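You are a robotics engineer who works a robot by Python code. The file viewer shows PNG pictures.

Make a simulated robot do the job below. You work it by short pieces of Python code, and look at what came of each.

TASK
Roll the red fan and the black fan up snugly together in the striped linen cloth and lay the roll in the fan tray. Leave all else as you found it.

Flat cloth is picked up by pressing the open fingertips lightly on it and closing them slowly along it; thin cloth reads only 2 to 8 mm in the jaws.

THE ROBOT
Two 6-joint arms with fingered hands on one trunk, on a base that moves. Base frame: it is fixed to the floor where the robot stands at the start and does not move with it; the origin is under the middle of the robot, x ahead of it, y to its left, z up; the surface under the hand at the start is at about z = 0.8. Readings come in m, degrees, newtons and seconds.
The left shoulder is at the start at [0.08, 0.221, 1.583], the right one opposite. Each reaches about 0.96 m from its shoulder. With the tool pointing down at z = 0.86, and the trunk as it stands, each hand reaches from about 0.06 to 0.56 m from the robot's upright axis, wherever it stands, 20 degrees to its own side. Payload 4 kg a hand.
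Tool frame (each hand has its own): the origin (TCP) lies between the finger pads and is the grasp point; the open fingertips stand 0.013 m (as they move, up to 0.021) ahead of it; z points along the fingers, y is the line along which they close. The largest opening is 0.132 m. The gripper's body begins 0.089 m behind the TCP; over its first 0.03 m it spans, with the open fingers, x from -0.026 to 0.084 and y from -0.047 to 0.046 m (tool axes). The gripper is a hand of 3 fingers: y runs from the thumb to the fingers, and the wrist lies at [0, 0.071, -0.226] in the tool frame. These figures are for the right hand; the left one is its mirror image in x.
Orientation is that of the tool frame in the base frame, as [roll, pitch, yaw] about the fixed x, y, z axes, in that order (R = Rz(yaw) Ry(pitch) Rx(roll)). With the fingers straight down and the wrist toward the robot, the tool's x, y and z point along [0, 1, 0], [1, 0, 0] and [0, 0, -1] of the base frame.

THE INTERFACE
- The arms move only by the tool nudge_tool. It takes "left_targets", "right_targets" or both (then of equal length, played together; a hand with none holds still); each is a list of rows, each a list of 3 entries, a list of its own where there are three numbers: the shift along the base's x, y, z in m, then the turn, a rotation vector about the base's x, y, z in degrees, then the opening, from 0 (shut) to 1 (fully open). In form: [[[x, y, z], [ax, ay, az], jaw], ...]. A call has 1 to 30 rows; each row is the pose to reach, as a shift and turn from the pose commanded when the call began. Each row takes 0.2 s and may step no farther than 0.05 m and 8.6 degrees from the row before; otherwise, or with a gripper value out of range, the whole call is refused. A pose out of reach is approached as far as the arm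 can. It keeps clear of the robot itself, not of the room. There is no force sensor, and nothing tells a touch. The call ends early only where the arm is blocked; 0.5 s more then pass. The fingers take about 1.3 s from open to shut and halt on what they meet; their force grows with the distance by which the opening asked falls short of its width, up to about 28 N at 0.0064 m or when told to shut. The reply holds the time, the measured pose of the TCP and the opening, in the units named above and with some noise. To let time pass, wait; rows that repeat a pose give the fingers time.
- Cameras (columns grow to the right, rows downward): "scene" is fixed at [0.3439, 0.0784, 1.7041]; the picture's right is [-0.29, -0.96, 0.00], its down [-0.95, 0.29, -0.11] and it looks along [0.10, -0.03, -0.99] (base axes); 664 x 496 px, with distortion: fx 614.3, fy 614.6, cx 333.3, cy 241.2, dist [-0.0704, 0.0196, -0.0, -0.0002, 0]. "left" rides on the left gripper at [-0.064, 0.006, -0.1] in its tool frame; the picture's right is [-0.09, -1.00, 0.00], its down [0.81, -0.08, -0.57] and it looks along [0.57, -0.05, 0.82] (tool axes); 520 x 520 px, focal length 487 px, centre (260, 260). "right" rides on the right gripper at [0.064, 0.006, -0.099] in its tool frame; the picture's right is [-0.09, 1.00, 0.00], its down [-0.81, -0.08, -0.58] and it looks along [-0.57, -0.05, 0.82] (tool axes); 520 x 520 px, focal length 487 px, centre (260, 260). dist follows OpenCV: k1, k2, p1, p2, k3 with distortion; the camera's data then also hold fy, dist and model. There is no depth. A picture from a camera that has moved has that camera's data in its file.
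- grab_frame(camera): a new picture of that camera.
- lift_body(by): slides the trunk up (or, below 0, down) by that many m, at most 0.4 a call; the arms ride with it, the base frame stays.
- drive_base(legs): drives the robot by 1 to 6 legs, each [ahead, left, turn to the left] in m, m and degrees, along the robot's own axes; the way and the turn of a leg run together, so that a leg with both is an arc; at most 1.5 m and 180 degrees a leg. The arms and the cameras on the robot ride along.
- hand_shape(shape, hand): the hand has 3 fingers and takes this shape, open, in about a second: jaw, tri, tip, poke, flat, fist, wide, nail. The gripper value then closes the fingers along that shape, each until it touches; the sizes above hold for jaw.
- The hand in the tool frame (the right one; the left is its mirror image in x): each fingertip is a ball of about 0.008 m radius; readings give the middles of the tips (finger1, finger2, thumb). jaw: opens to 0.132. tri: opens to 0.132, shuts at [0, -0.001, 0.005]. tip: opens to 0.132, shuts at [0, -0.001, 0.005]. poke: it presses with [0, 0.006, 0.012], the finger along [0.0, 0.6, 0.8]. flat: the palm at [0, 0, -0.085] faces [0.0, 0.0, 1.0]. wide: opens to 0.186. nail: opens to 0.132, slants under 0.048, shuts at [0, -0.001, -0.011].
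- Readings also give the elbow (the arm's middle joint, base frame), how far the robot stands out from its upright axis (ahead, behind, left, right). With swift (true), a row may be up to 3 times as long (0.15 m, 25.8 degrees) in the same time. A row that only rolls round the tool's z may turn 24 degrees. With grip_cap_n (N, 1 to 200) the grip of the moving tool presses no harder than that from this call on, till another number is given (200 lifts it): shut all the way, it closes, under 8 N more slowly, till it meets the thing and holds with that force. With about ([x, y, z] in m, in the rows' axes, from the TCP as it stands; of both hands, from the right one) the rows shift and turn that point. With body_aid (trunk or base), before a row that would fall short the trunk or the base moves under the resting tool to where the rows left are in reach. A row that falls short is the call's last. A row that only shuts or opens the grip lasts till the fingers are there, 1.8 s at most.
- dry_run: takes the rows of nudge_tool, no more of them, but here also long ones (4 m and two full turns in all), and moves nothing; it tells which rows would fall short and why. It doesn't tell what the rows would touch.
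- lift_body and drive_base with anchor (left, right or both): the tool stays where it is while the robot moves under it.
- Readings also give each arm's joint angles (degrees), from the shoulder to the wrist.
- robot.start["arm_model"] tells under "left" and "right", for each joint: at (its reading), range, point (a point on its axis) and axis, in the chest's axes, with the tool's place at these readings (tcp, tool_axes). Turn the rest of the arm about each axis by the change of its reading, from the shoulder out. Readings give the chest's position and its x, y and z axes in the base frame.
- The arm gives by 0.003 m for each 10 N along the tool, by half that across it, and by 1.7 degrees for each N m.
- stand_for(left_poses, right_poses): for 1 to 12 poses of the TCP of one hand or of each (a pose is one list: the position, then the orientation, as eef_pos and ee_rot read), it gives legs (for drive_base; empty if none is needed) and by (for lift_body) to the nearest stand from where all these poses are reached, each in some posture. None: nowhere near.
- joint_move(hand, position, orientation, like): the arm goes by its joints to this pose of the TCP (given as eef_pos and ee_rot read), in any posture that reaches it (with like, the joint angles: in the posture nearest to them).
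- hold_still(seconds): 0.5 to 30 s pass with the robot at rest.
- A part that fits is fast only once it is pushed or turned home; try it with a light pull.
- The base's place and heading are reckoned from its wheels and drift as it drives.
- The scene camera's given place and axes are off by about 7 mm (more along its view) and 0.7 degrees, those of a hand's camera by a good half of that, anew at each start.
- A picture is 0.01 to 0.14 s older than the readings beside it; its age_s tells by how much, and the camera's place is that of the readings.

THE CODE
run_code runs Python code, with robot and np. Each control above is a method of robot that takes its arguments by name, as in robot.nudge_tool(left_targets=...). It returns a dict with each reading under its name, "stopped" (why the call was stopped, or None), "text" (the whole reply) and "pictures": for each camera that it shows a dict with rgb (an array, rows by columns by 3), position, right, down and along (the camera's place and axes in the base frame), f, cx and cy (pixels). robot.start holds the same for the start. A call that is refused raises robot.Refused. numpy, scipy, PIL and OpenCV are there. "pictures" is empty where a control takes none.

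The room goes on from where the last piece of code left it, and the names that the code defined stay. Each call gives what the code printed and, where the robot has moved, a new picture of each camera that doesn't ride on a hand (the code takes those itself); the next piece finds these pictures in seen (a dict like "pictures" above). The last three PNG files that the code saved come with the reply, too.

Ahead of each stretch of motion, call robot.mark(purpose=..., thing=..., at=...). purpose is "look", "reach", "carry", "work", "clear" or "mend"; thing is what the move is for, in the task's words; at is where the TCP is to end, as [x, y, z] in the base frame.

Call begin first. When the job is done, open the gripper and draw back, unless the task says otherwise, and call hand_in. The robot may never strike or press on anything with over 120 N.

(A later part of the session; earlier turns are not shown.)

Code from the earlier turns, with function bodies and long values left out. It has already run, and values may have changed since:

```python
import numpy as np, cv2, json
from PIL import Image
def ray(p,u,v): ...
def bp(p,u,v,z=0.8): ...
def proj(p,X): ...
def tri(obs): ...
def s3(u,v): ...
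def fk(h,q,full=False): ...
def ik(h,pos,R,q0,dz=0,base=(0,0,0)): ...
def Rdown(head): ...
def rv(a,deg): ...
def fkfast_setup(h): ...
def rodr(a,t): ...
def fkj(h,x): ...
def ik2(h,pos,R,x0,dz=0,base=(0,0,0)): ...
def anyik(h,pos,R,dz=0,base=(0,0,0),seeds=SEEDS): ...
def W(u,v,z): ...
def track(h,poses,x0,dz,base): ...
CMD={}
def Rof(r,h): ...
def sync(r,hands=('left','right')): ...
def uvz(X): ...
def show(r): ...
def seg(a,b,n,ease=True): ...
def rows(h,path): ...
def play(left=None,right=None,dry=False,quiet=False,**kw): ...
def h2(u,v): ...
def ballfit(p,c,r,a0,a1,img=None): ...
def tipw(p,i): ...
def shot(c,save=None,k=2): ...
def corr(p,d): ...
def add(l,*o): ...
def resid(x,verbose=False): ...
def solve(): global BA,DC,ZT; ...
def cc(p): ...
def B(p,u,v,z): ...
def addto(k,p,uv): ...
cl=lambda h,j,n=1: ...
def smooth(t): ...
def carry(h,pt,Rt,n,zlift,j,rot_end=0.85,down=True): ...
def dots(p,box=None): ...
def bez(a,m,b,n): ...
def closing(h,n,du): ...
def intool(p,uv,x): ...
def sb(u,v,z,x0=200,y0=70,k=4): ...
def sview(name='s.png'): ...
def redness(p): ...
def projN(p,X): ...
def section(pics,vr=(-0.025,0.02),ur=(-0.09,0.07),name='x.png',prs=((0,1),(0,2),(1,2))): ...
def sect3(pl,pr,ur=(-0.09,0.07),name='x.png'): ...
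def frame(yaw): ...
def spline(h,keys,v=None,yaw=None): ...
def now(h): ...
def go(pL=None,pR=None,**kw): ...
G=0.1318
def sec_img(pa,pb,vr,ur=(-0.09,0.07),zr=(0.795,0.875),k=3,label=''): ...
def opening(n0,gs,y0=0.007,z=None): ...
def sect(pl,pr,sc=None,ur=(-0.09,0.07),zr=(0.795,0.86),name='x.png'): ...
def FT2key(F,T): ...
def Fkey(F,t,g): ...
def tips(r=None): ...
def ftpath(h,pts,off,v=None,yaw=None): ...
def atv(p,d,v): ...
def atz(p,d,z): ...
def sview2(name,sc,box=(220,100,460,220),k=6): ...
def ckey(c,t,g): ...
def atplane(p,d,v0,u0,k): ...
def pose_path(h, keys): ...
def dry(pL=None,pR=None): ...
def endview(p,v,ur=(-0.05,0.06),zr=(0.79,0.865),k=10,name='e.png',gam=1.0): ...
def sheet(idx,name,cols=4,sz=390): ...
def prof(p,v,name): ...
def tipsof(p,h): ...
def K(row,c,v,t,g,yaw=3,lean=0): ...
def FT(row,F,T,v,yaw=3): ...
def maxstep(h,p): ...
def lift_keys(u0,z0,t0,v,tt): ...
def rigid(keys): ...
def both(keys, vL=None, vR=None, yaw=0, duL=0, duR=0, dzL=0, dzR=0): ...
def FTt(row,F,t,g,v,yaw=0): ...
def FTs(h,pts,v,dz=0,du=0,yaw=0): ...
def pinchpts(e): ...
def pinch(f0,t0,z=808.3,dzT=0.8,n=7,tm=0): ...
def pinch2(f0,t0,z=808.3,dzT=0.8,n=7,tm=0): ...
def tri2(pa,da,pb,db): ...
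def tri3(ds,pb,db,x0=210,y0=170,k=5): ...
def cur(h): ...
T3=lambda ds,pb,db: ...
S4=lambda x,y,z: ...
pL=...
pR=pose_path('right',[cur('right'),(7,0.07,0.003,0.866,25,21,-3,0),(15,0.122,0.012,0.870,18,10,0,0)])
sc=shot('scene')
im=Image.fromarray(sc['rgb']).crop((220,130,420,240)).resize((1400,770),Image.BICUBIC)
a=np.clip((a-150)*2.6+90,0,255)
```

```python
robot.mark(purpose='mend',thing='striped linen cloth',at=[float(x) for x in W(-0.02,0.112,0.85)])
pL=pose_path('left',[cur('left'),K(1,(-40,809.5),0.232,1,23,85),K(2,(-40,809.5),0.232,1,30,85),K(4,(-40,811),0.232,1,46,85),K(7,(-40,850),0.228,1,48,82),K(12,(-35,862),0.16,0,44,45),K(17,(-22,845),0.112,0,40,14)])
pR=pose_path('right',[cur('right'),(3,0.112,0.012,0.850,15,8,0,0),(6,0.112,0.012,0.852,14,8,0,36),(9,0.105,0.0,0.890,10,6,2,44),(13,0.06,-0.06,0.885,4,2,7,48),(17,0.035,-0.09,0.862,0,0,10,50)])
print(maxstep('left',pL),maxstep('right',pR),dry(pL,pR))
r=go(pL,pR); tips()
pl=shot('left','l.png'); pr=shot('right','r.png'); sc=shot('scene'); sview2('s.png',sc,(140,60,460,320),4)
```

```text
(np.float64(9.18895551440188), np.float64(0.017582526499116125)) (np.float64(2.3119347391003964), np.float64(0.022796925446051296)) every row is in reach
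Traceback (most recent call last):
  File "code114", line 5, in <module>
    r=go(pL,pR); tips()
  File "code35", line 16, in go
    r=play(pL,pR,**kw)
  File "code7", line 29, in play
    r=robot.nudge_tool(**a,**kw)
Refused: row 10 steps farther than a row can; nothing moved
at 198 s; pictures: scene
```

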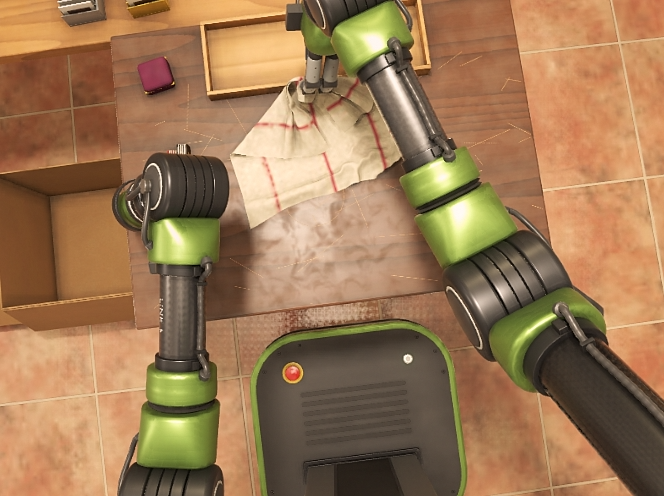

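```python
pL=pose_path('left',[cur('left'),K(1,(-40,809.5),0.232,1,23,85),K(2,(-40,809.5),0.232,1,30,85),K(4,(-40,811),0.232,1,46,85),K(7,(-40,850),0.228,1,48,81),K(12,(-35,862),0.165,0,44,48),K(18,(-22,845),0.112,0,40,14)])
pR=pose_path('right',[cur('right'),(3,0.112,0.012,0.850,15,8,0,0),(6,0.112,0.012,0.852,14,8,0,36),(9,0.105,0.0,0.890,10,6,2,44),(13,0.06,-0.06,0.885,4,2,7,48),(18,0.035,-0.09,0.862,0,0,10,50)])
print(maxstep('left',pL),maxstep('right',pR),dry(pL,pR))
if maxstep('left',pL)[0]<8.6:
    r=go(pL,pR); tips()
    pl=shot('left','l.png'); pr=shot('right','r.png'); sc=shot('scene'); sview2('s.png',sc,(140,60,460,320),4)
```

```text
(np.float64(8.004089431342509), np.float64(0.017582773409468795)) (np.float64(2.374138518905805), np.float64(0.022899739869980635)) every row is in reach
t 204.9 stopped None chest [0.0423, 0.1114, 1.4036]
  left uvz [-0.0205  0.1115  0.8503] err mm [ 1.5 -0.5  0.7] rot [-0.   0.1 -0. ] gap 0.0396 q [-21.7, -5.7, 0.0, 110.4, -23.2, -71.8, -143.7]
  right uvz [ 0.0354 -0.0916  0.8623] err mm [ 0.4 -1.6  0.3] rot [ 0. -0. -0.] gap 0.0494 q [-17.8, 1.9, 0.0, 104.2, -5.5, -66.3, -171.7]
left tips [[-50.1, 116.0, 845.8], [-44.2, 93.0, 844.6], [8.3, 118.0, 846.0]]
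right tips [[5.9, -109.4, 857.2], [1.0, -85.7, 857.1], [69.5, -85.9, 858.3]]
at 205 s; pictures: scene, l.png, r.png, s.png
```

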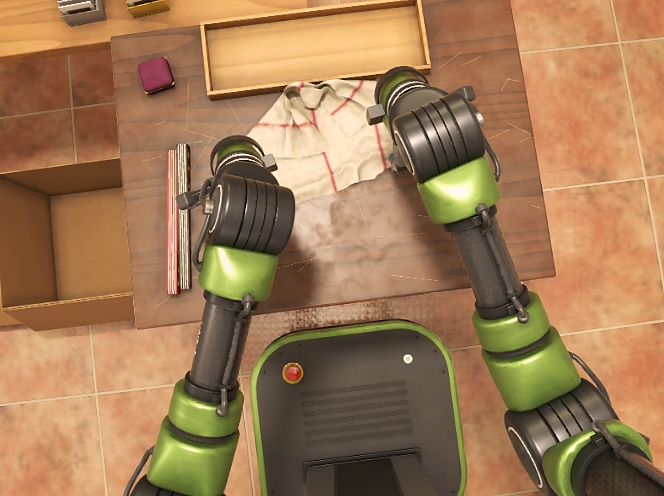

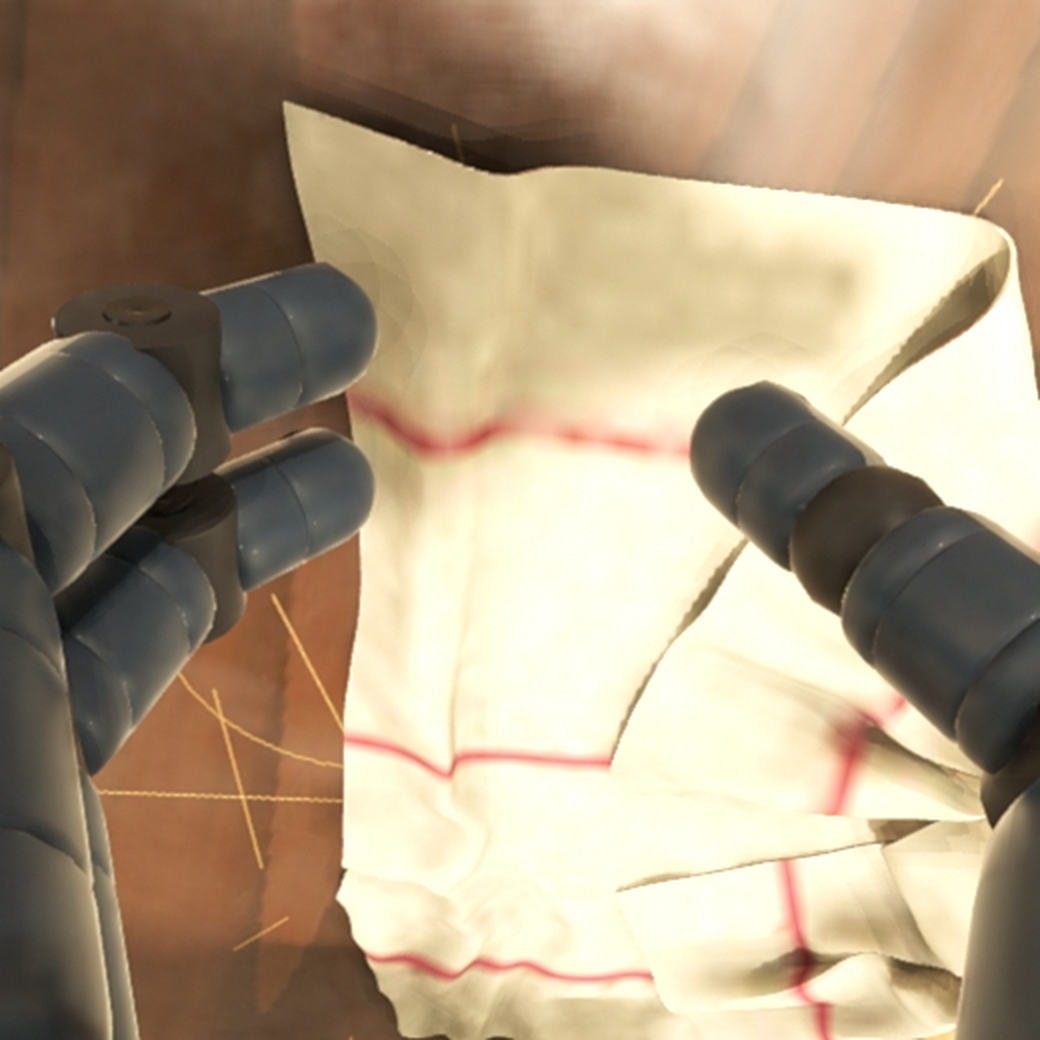

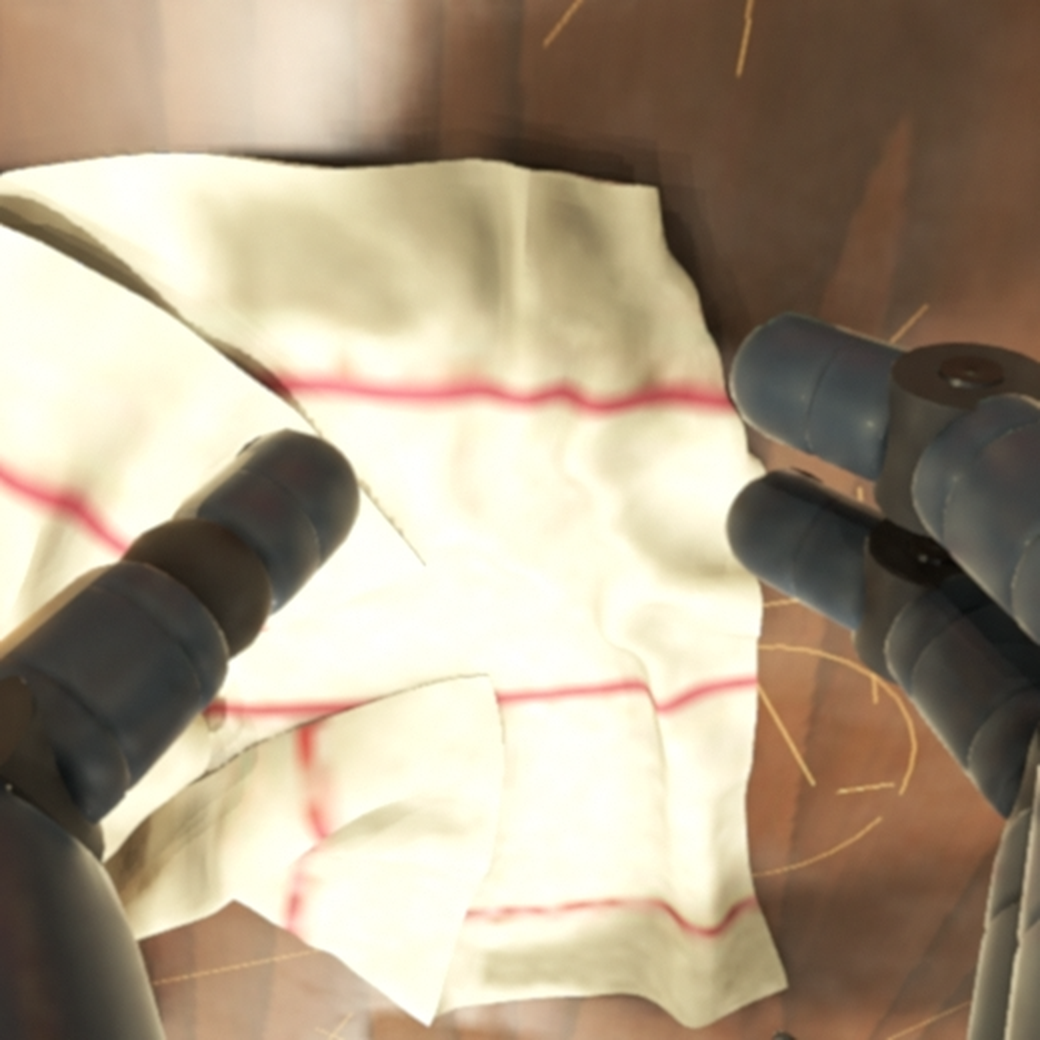

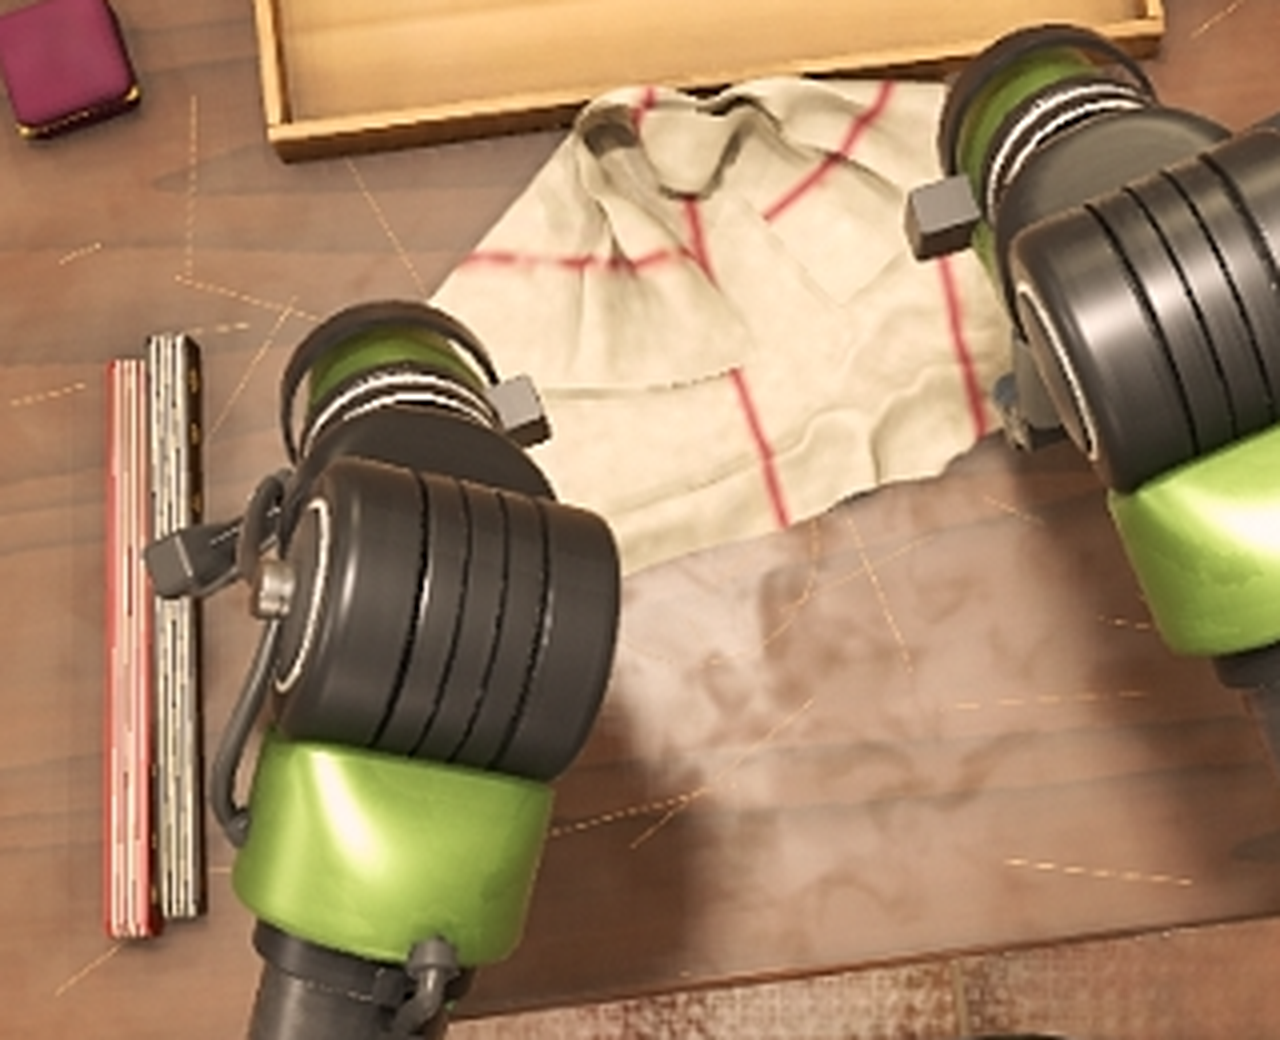

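```python
print('L corner',tri2(pl,(284,101),pr,(787,987)))
print('L stripe',tri2(pl,(350,402),pr,(755,903)))
print('M stripe',tri2(pl,(345,738),pr,(757,683)))
print('R stripe',tri2(pl,(368,957),pr,(733,402)))
print('L valley',tri2(pl,(440,447),pr,(706,932)))
print('M valley',tri2(pl,(450,774),pr,(660,710)))
print('FL corner',tri2(pl,(610,768),pr,(490,675)))
print('FR corner',tri2(pl,(618,890),pr,(425,565)))
print('L edge valley',tri2(pl,(510,176),pr,(697,1028)))
for d in [(658,187),(665,245),(700,300),(733,402),(765,470),(530,168),(470,158),(320,167),(160,153),(0,175),(285,383),(0,200),(425,565)]:
    print('R',d,atz(pr,d,0.804),atz(pr,d,0.812))
for d in [(284,101),(315,260),(510,176),(580,167),(800,190),(1010,230),(845,425),(745,542)]:
    print('L',d,atz(pl,d,0.804),atz(pl,d,0.812))
```

```text
L corner ([-64.9, 128.6, 802.1], np.float64(0.1))
L stripe ([-44.1, 83.7, 803.5], np.float64(0.1))
M stripe ([-25.0, -1.7, 803.4], np.float64(0.1))
R stripe ([-0.7, -77.4, 810.1], np.float64(1.9))
L valley ([-28.1, 85.3, 812.4], np.float64(1.3))
M valley ([-1.3, 2.3, 810.2], np.float64(1.1))
FL corner ([37.5, 4.9, 799.6], np.float64(0.5))
FR corner ([53.9, -31.6, 805.9], np.float64(1.1))
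L edge valley ([-33.1, 132.4, 814.7], np.float64(3.9))
R (658, 187) [  17.5 -113.   804. ] [  18.8 -115.2  812. ]
R (665, 245) [  14.6 -103.4  804. ] [  16.1 -106.   812. ]
R (700, 300) [  6.7 -94.1 804. ] [  8.6 -97.2 812. ]
R (733, 402) [ -3.5 -74.5 804. ] [ -1.1 -78.6 812. ]
R (765, 470) [-13. -60. 804.] [-10.2 -64.8 812. ]
R (530, 168) [  38.9 -114.2  804. ] [  39.2 -116.3  812. ]
R (470, 158) [  48.8 -114.9  804. ] [  48.6 -117.   812. ]
R (320, 167) [  73.2 -111.3  804. ] [  71.8 -113.6  812. ]
R (160, 153) [  99.1 -111.3  804. ] [  96.4 -113.6  812. ]
R (0, 175) [ 125.7 -105.4  804. ] [ 121.8 -108.   812. ]
R (285, 383) [ 80.9 -71.1 804. ] [ 79.2 -75.4 812. ]
R (0, 200) [ 126.6 -101.2  804. ] [ 122.6 -104.   812. ]
R (425, 565) [ 53.5 -30.3 804. ] [ 53.  -36.6 812. ]
L (284, 101) [-64.6 129.2 804. ] [-63.5 131.5 812. ]
L (315, 260) [-55.3 107.2 804. ] [-54.6 110.6 812. ]
L (510, 176) [-30.3 129.9 804. ] [-30.9 132.2 812. ]
L (580, 167) [-20.8 134.6 804. ] [-21.9 136.7 812. ]
L (800, 190) [ 12.1 142.5 804. ] [  9.1 144.1 812. ]
L (1010, 230) [ 45.9 147.9 804. ] [ 41.2 149.2 812. ]
L (845, 425) [ 39.7 108.6 804. ] [ 35.3 112.  812. ]
L (745, 542) [ 34.9  79.3 804. ] [ 30.8  84.3 812. ]
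at 205 s; pictures: none, as the robot has not moved
```

```python
robot.mark(purpose='mend',thing='striped linen cloth',at=[float(x) for x in W(-0.027,0.109,0.813)])
pL=pose_path('left',[cur('left'),K(4,(-27,815),0.109,0,30,14),K(6,(-27,808.2),0.109,0,29,14),K(7,(-27,808.0),0.109,0,28,14),K(13,(-27,808.2),0.109,0,6,14),K(15,(-27,808.6),0.109,0,0,14),K(16,(-27,808.6),0.109,0,0,14)])
pR=pose_path('right',[cur('right'),K(4,(46,817),-0.089,0,37,13),K(6,(46,809.0),-0.089,0,36,13),K(7,(46,808.6),-0.089,0,35,13),K(13,(46,808.6),-0.089,0,7,13),K(15,(46,809),-0.089,0,0,13),K(16,(46,809),-0.089,0,0,13)])
tipsof([pL[6]],'left'); tipsof([pR[6]],'right')
print(maxstep('left',pL),maxstep('right',pR),dry(pL,pR))
r=go(pL,pR,grip_cap_n=16); tips()
pl=shot('left','l.png'); pr=shot('right','r.png')
```

```text
[[-45, 92, 808], [-51, 115, 808], [-6, 114, 809]]
[[24, -106, 808], [18, -83, 808], [71, -83, 809]]
(np.float64(1.5885292031527417e-15), np.float64(0.00986811499485369)) (np.float64(1.1718750000000007), np.float64(0.013940548884511295)) right hand would fall short: row 2, 3, 4, 5, 6, 7, 8, 9, 10, 11, 12, 13, 14, 15, 16 (row 2: joint 6 at its end (1 is at the shoulder); short by 0.012 m and 1.0 degrees; the last pose is in reach with 
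t 205.8 stopped None chest [0.0422, 0.1114, 1.4036]
  left uvz [-0.0263  0.1078  0.8316] err mm [ 0.7 -1.2 18.4] rot [ 0. -0. -0.] gap 0.0343 q [-22.5, -6.5, 0.0, 108.2, -24.0, -69.3, -141.6]
  right uvz [ 0.0388 -0.0886  0.8494] err mm [-7.2  0.4 35.8] rot [ 0.1  0.2 -2.1] gap 0.0371 q [-17.7, 2.3, 0.0, 101.4, -4.9, -64.1, -172.5]
left tips [[-54.0, 113.5, 826.1], [-47.1, 90.8, 826.3], [-0.6, 114.8, 827.4]]
right tips [[16.8, -104.9, 846.1], [12.1, -80.9, 846.0], [63.4, -83.5, 846.0]]
at 206 s; pictures: scene, l.png, r.png
```

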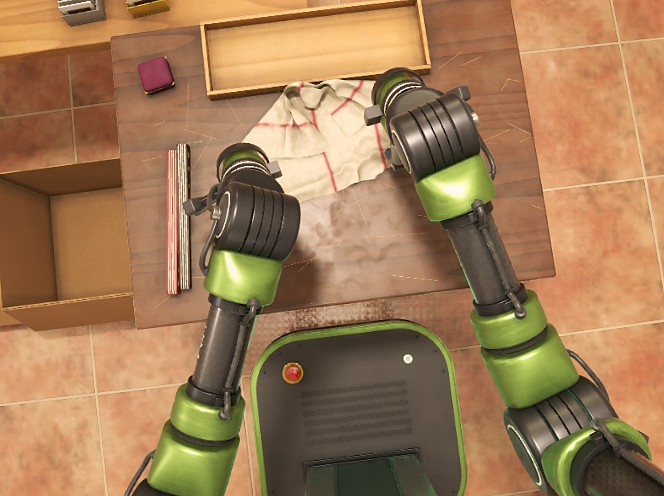

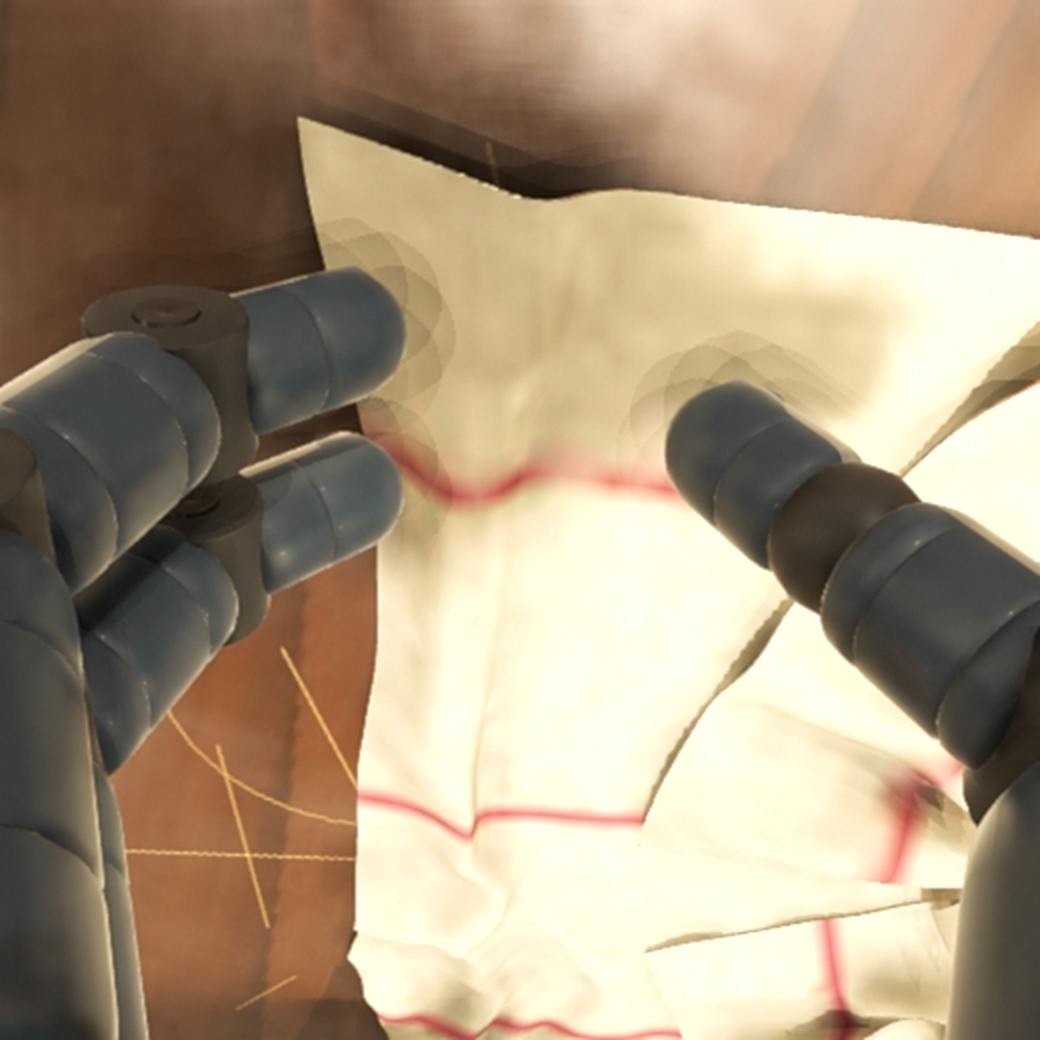

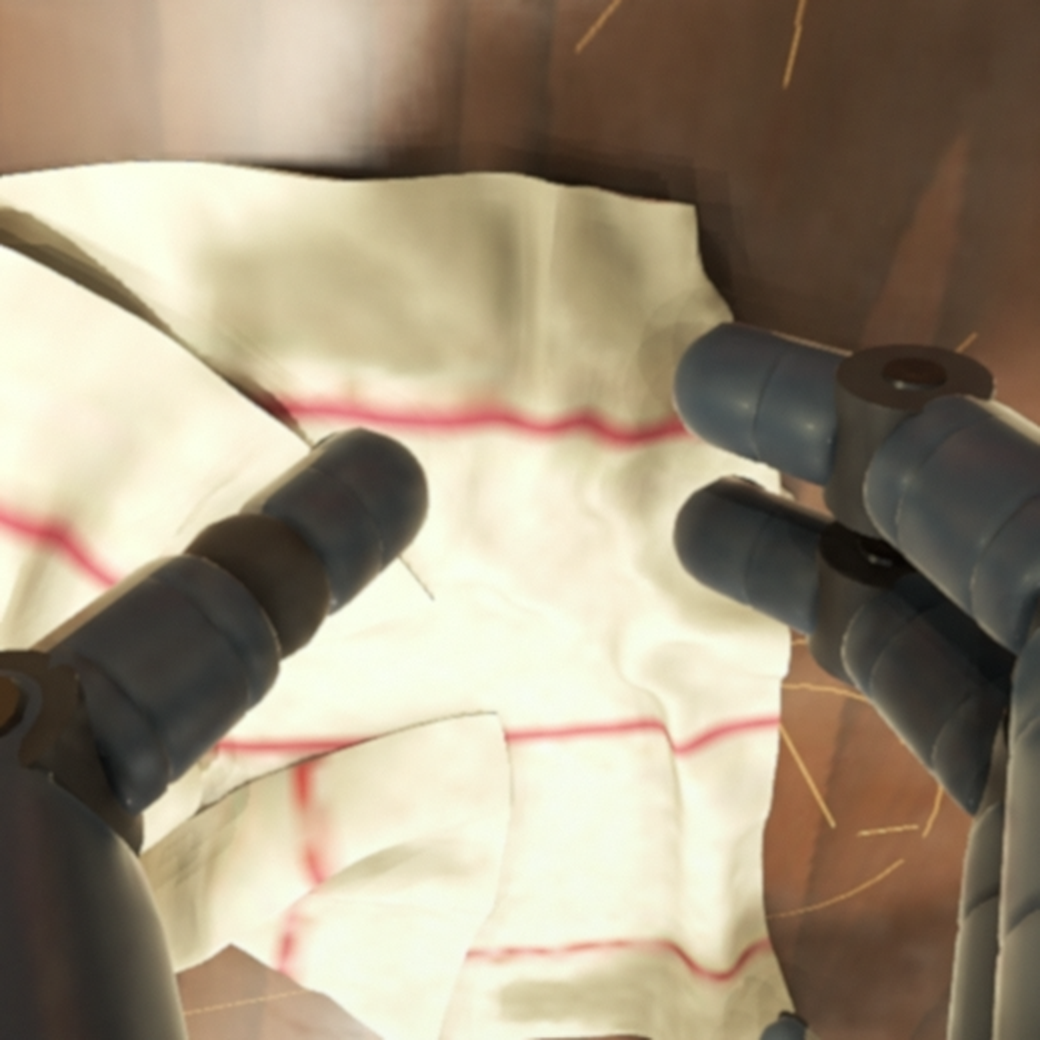

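```python
print(np.round(1000*uvz(pL[1][0]),1), np.round(1000*uvz(np.array(r['left_eef_pos'])),1))
CMD['left']=[np.array(pL[1][0]),pL[1][1],pL[1][2]]
sync(r,('right',)); CMD['right'][2]=0.037/G
print(cur('left'),cur('right'))
def run(pL=None,pR=None,**kw):
    d=dry(pL,pR); ms=[maxstep(h,p) for h,p in (('left',pL),('right',pR)) if p]
    if not d.startswith('every') or any(a>8.55 or b>0.0495 for a,b in ms):
        print('NOT RUN',d,ms); return None
    r=go(pL,pR,**kw); tips(); return r
pL=pose_path('left',[cur('left'),K(3,(-27,813),0.109,0,30,14),K(5,(-27,808.2),0.109,0,29,14),K(6,(-27,808.0),0.109,0,28,14),K(12,(-27,808.2),0.109,0,6,14),K(14,(-27,808.6),0.109,0,0,14),K(15,(-27,808.6),0.109,0,0,14)])
pR=pose_path('right',[cur('right'),K(3,(46,819),-0.0915,0,37,3),K(5,(47,809.2),-0.092,0,36,2),K(6,(47,808.6),-0.092,0,35,2),K(12,(47,808.6),-0.092,0,7,2),K(14,(47,809),-0.092,0,0,2),K(15,(47,809),-0.092,0,0,2)])
tipsof([pL[5]],'left'); tipsof([pR[5]],'right')
r=run(pL,pR,grip_cap_n=16)
if r: pl=shot('left','l.png'); pr=shot('right','r.png')
```

```text
[-25.5 109.9 831.7] [-26.3 107.8 831.6]
(0, np.float64(-0.025541666666666643), np.float64(0.10987500000000001), np.float64(0.831728930202218), np.float64(0.0), np.float64(0.0), np.float64(13.999999999999998), np.float64(33.4712643678161)) (0, np.float64(0.038808075243380695), np.float64(-0.08862840005271505), np.float64(0.8494), np.float64(0.1999999999999947), np.float64(0.1000000000000065), np.float64(10.89999999999998), 37.0)
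[[-45, 92, 808], [-51, 115, 808], [-6, 114, 809]]
[[22, -105, 808], [21, -81, 808], [72, -91, 809]]
t 211.8 stopped None chest [0.0419, 0.1129, 1.4036]
  left uvz [-0.0277  0.1082  0.8133] err mm [-0.7 -0.8  0.1] rot [ 0. -0. -0.] gap 0.0045 q [-22.5, -6.9, 0.0, 105.5, -24.6, -66.5, -140.2]
  right uvz [ 0.0459 -0.0908  0.8137] err mm [-1.1  1.2  0.1] rot [0.1 0.  0.2] gap 0.0038 q [-18.5, 3.1, 0.0, 94.6, -12.1, -59.2, -161.1]
left tips [[-37.1, 117.7, 808.6], [-31.7, 95.2, 810.1], [-23.4, 110.1, 812.5]]
right tips [[40.4, -102.5, 811.0], [39.0, -78.7, 810.6], [49.6, -90.8, 813.1]]
at 212 s; pictures: scene, l.png, r.png
```

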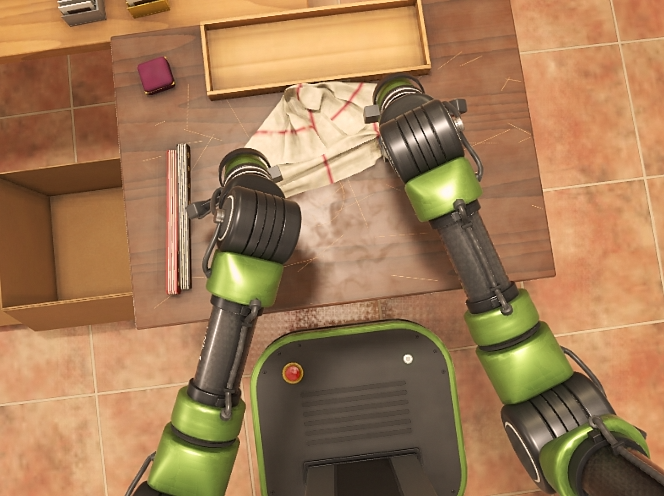

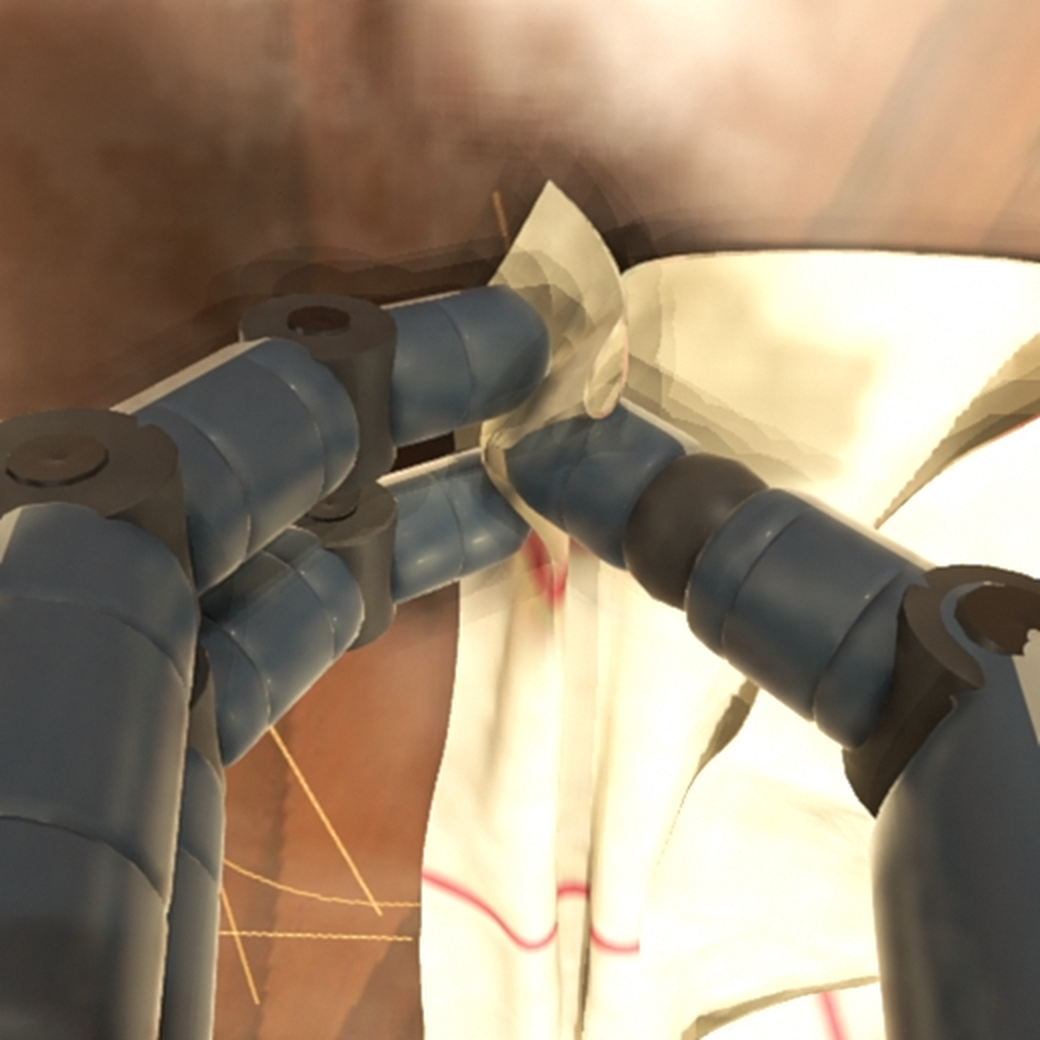

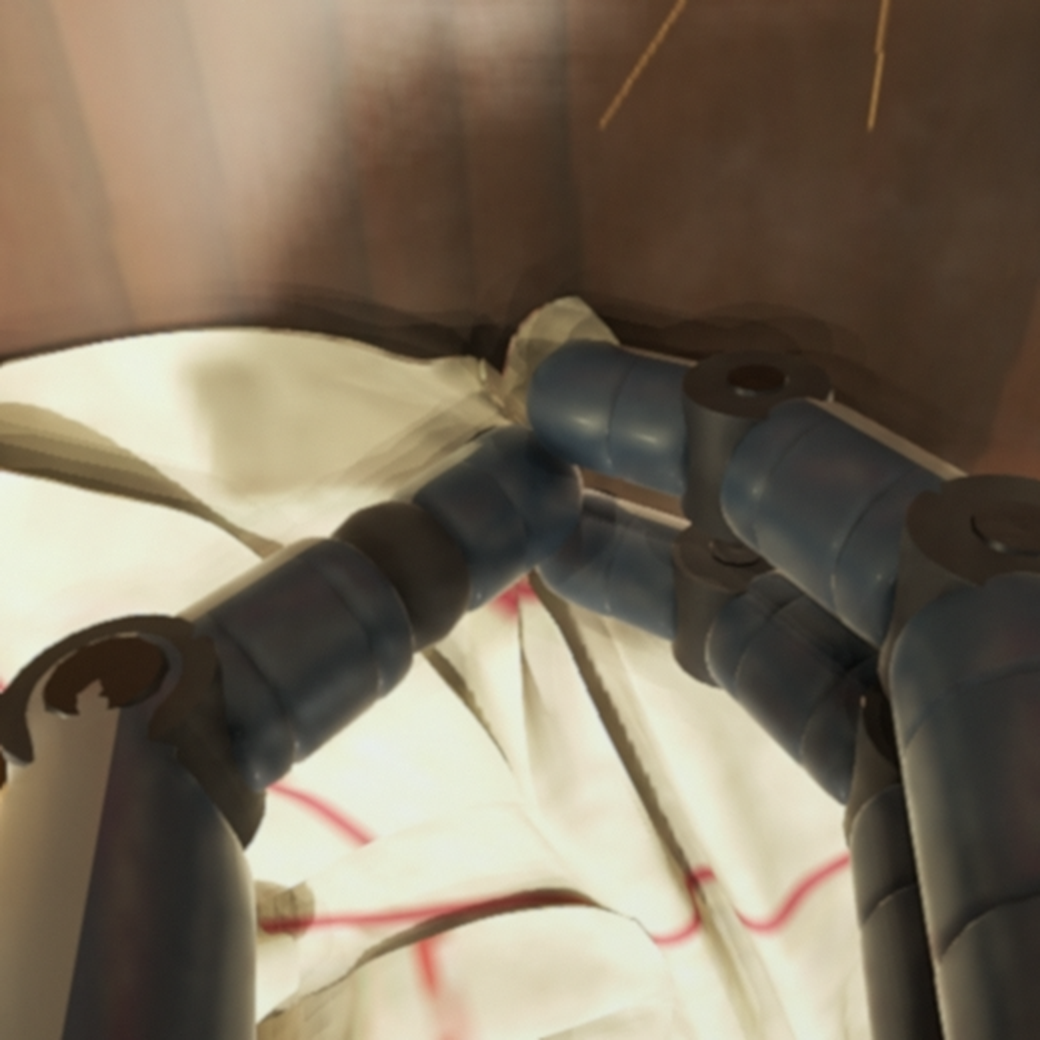

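```python
robot.mark(purpose='mend',thing='striped linen cloth',at=[float(x) for x in W(0.0,0.112,1.07)])
pL=pose_path('left',[cur('left'),(2,-0.024,0.109,0.826,0,0,13,0),(5,-0.014,0.111,0.870,0,0,10,0)])
pR=pose_path('right',[cur('right'),(2,0.045,-0.092,0.826,0,0,2,0),(5,0.036,-0.097,0.868,0,0,2,0)])
r=run(pL,pR)
if r: pl=shot('left','l.png'); pr=shot('right','r.png')
```

```text
t 213.3 stopped None chest [0.0432, 0.1116, 1.4032]
  left uvz [-0.015   0.1112  0.872 ] err mm [-1.   0.2  2. ] rot [0.1 0.1 0. ] gap 0.0046 q [-20.6, -4.5, 0.0, 112.7, -19.9, -73.3, -149.7]
  right uvz [ 0.0364 -0.096   0.8666] err mm [ 0.4  1.  -1.4] rot [ 0.1 -0.1  0.2] gap 0.0033 q [-18.3, 2.0, 0.0, 104.8, -11.2, -68.0, -163.4]
left tips [[-23.7, 121.3, 867.3], [-19.9, 98.5, 868.8], [-10.6, 112.8, 871.2]]
right tips [[30.8, -107.7, 863.9], [30.8, -84.8, 863.8], [40.1, -95.9, 866.0]]
at 214 s; pictures: scene, l.png, r.png
```

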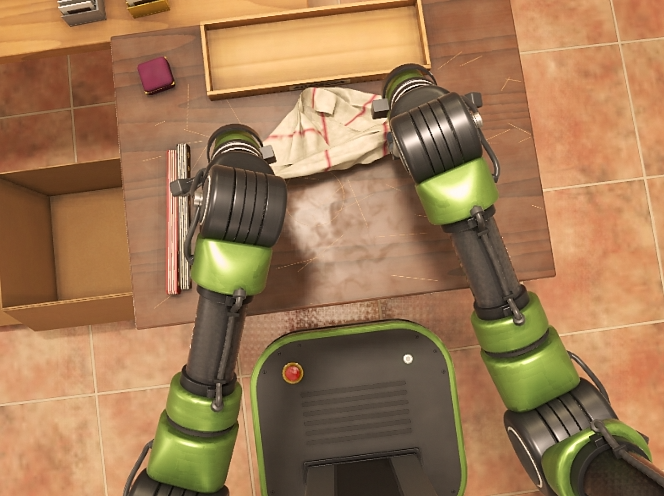

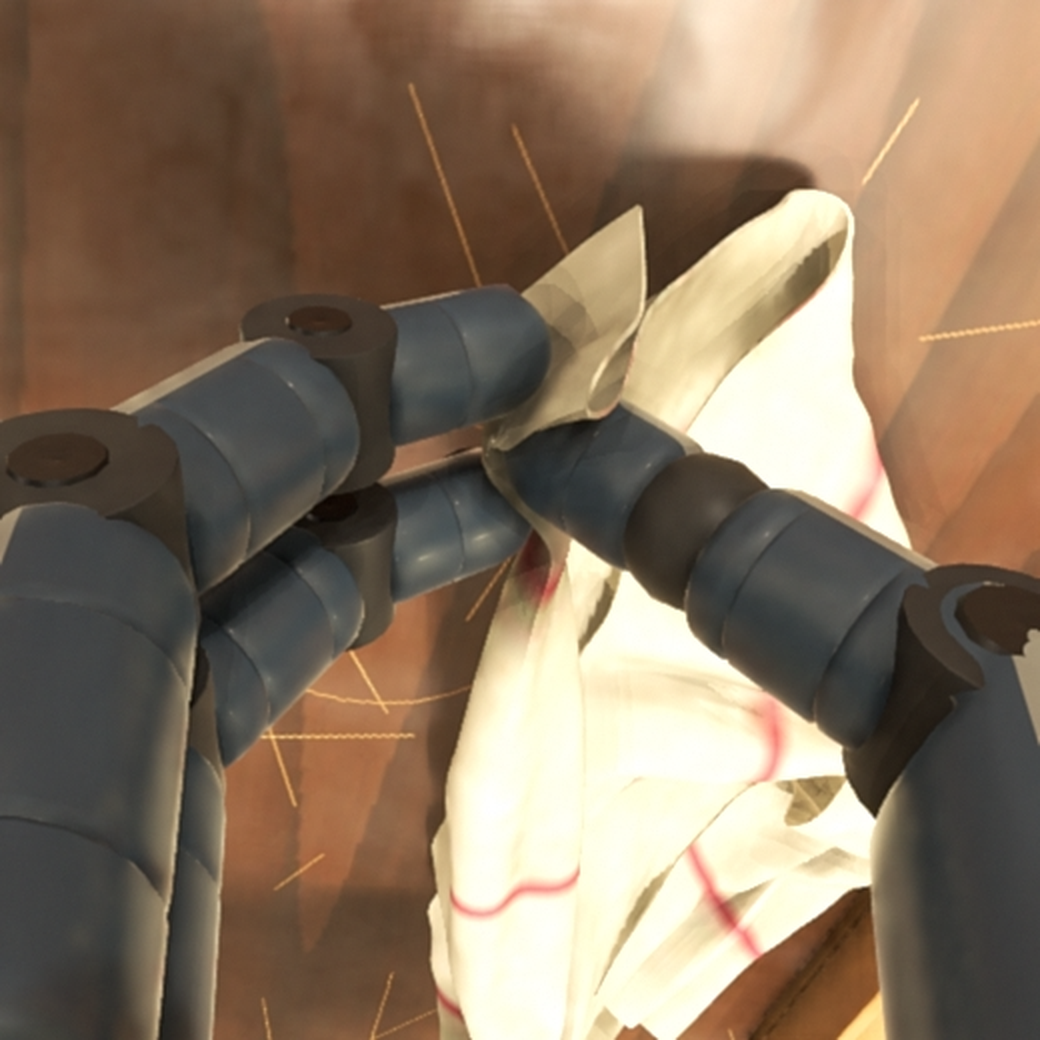

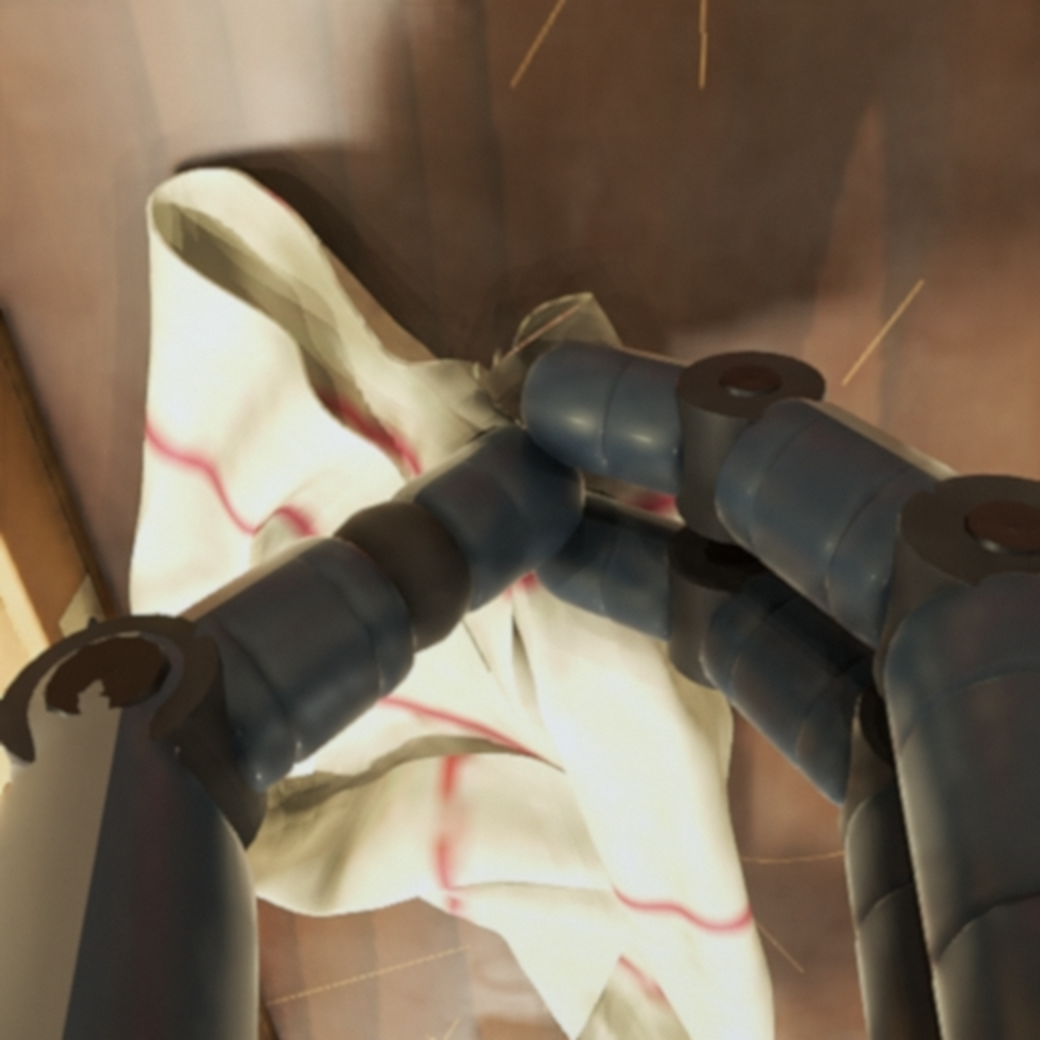

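```python
pL=pose_path('left',[cur('left'),(5,0.015,0.113,0.97,0,0,5,0),(11,0.03,0.114,1.085,0,0,0,0)])
pR=pose_path('right',[cur('right'),(5,0.032,-0.104,0.966,0,0,1,0),(11,0.03,-0.108,1.080,0,0,0,0)])
r=run(pL,pR)
if r: pl=shot('left','l.png'); pr=shot('right','r.png'); sc=shot('scene'); sview2('s.png',sc,(180,40,460,260),4)
```

```text
t 217.2 stopped None chest [0.0436, 0.1114, 1.403]
  left uvz [0.0292 0.1127 1.0847] err mm [-0.8 -1.3 -0.3] rot [-0.3  0.1  0.3] gap 0.0046 q [-16.2, 17.3, 0.0, 126.8, -10.6, -104.9, -169.8]
  right uvz [ 0.0306 -0.1068  1.0785] err mm [ 0.6  1.2 -1.5] rot [-0.5 -0.4  0.3] gap 0.0033 q [-17.8, 16.5, 0.0, 126.4, -11.9, -103.6, -169.5]
left tips [[22.3, 124.1, 1080.0], [22.3, 100.9, 1081.6], [33.8, 113.5, 1083.9]]
right tips [[24.7, -118.3, 1075.9], [25.5, -95.4, 1075.6], [34.3, -106.9, 1077.9]]
at 219 s; pictures: scene, l.png, r.png, s.png
```

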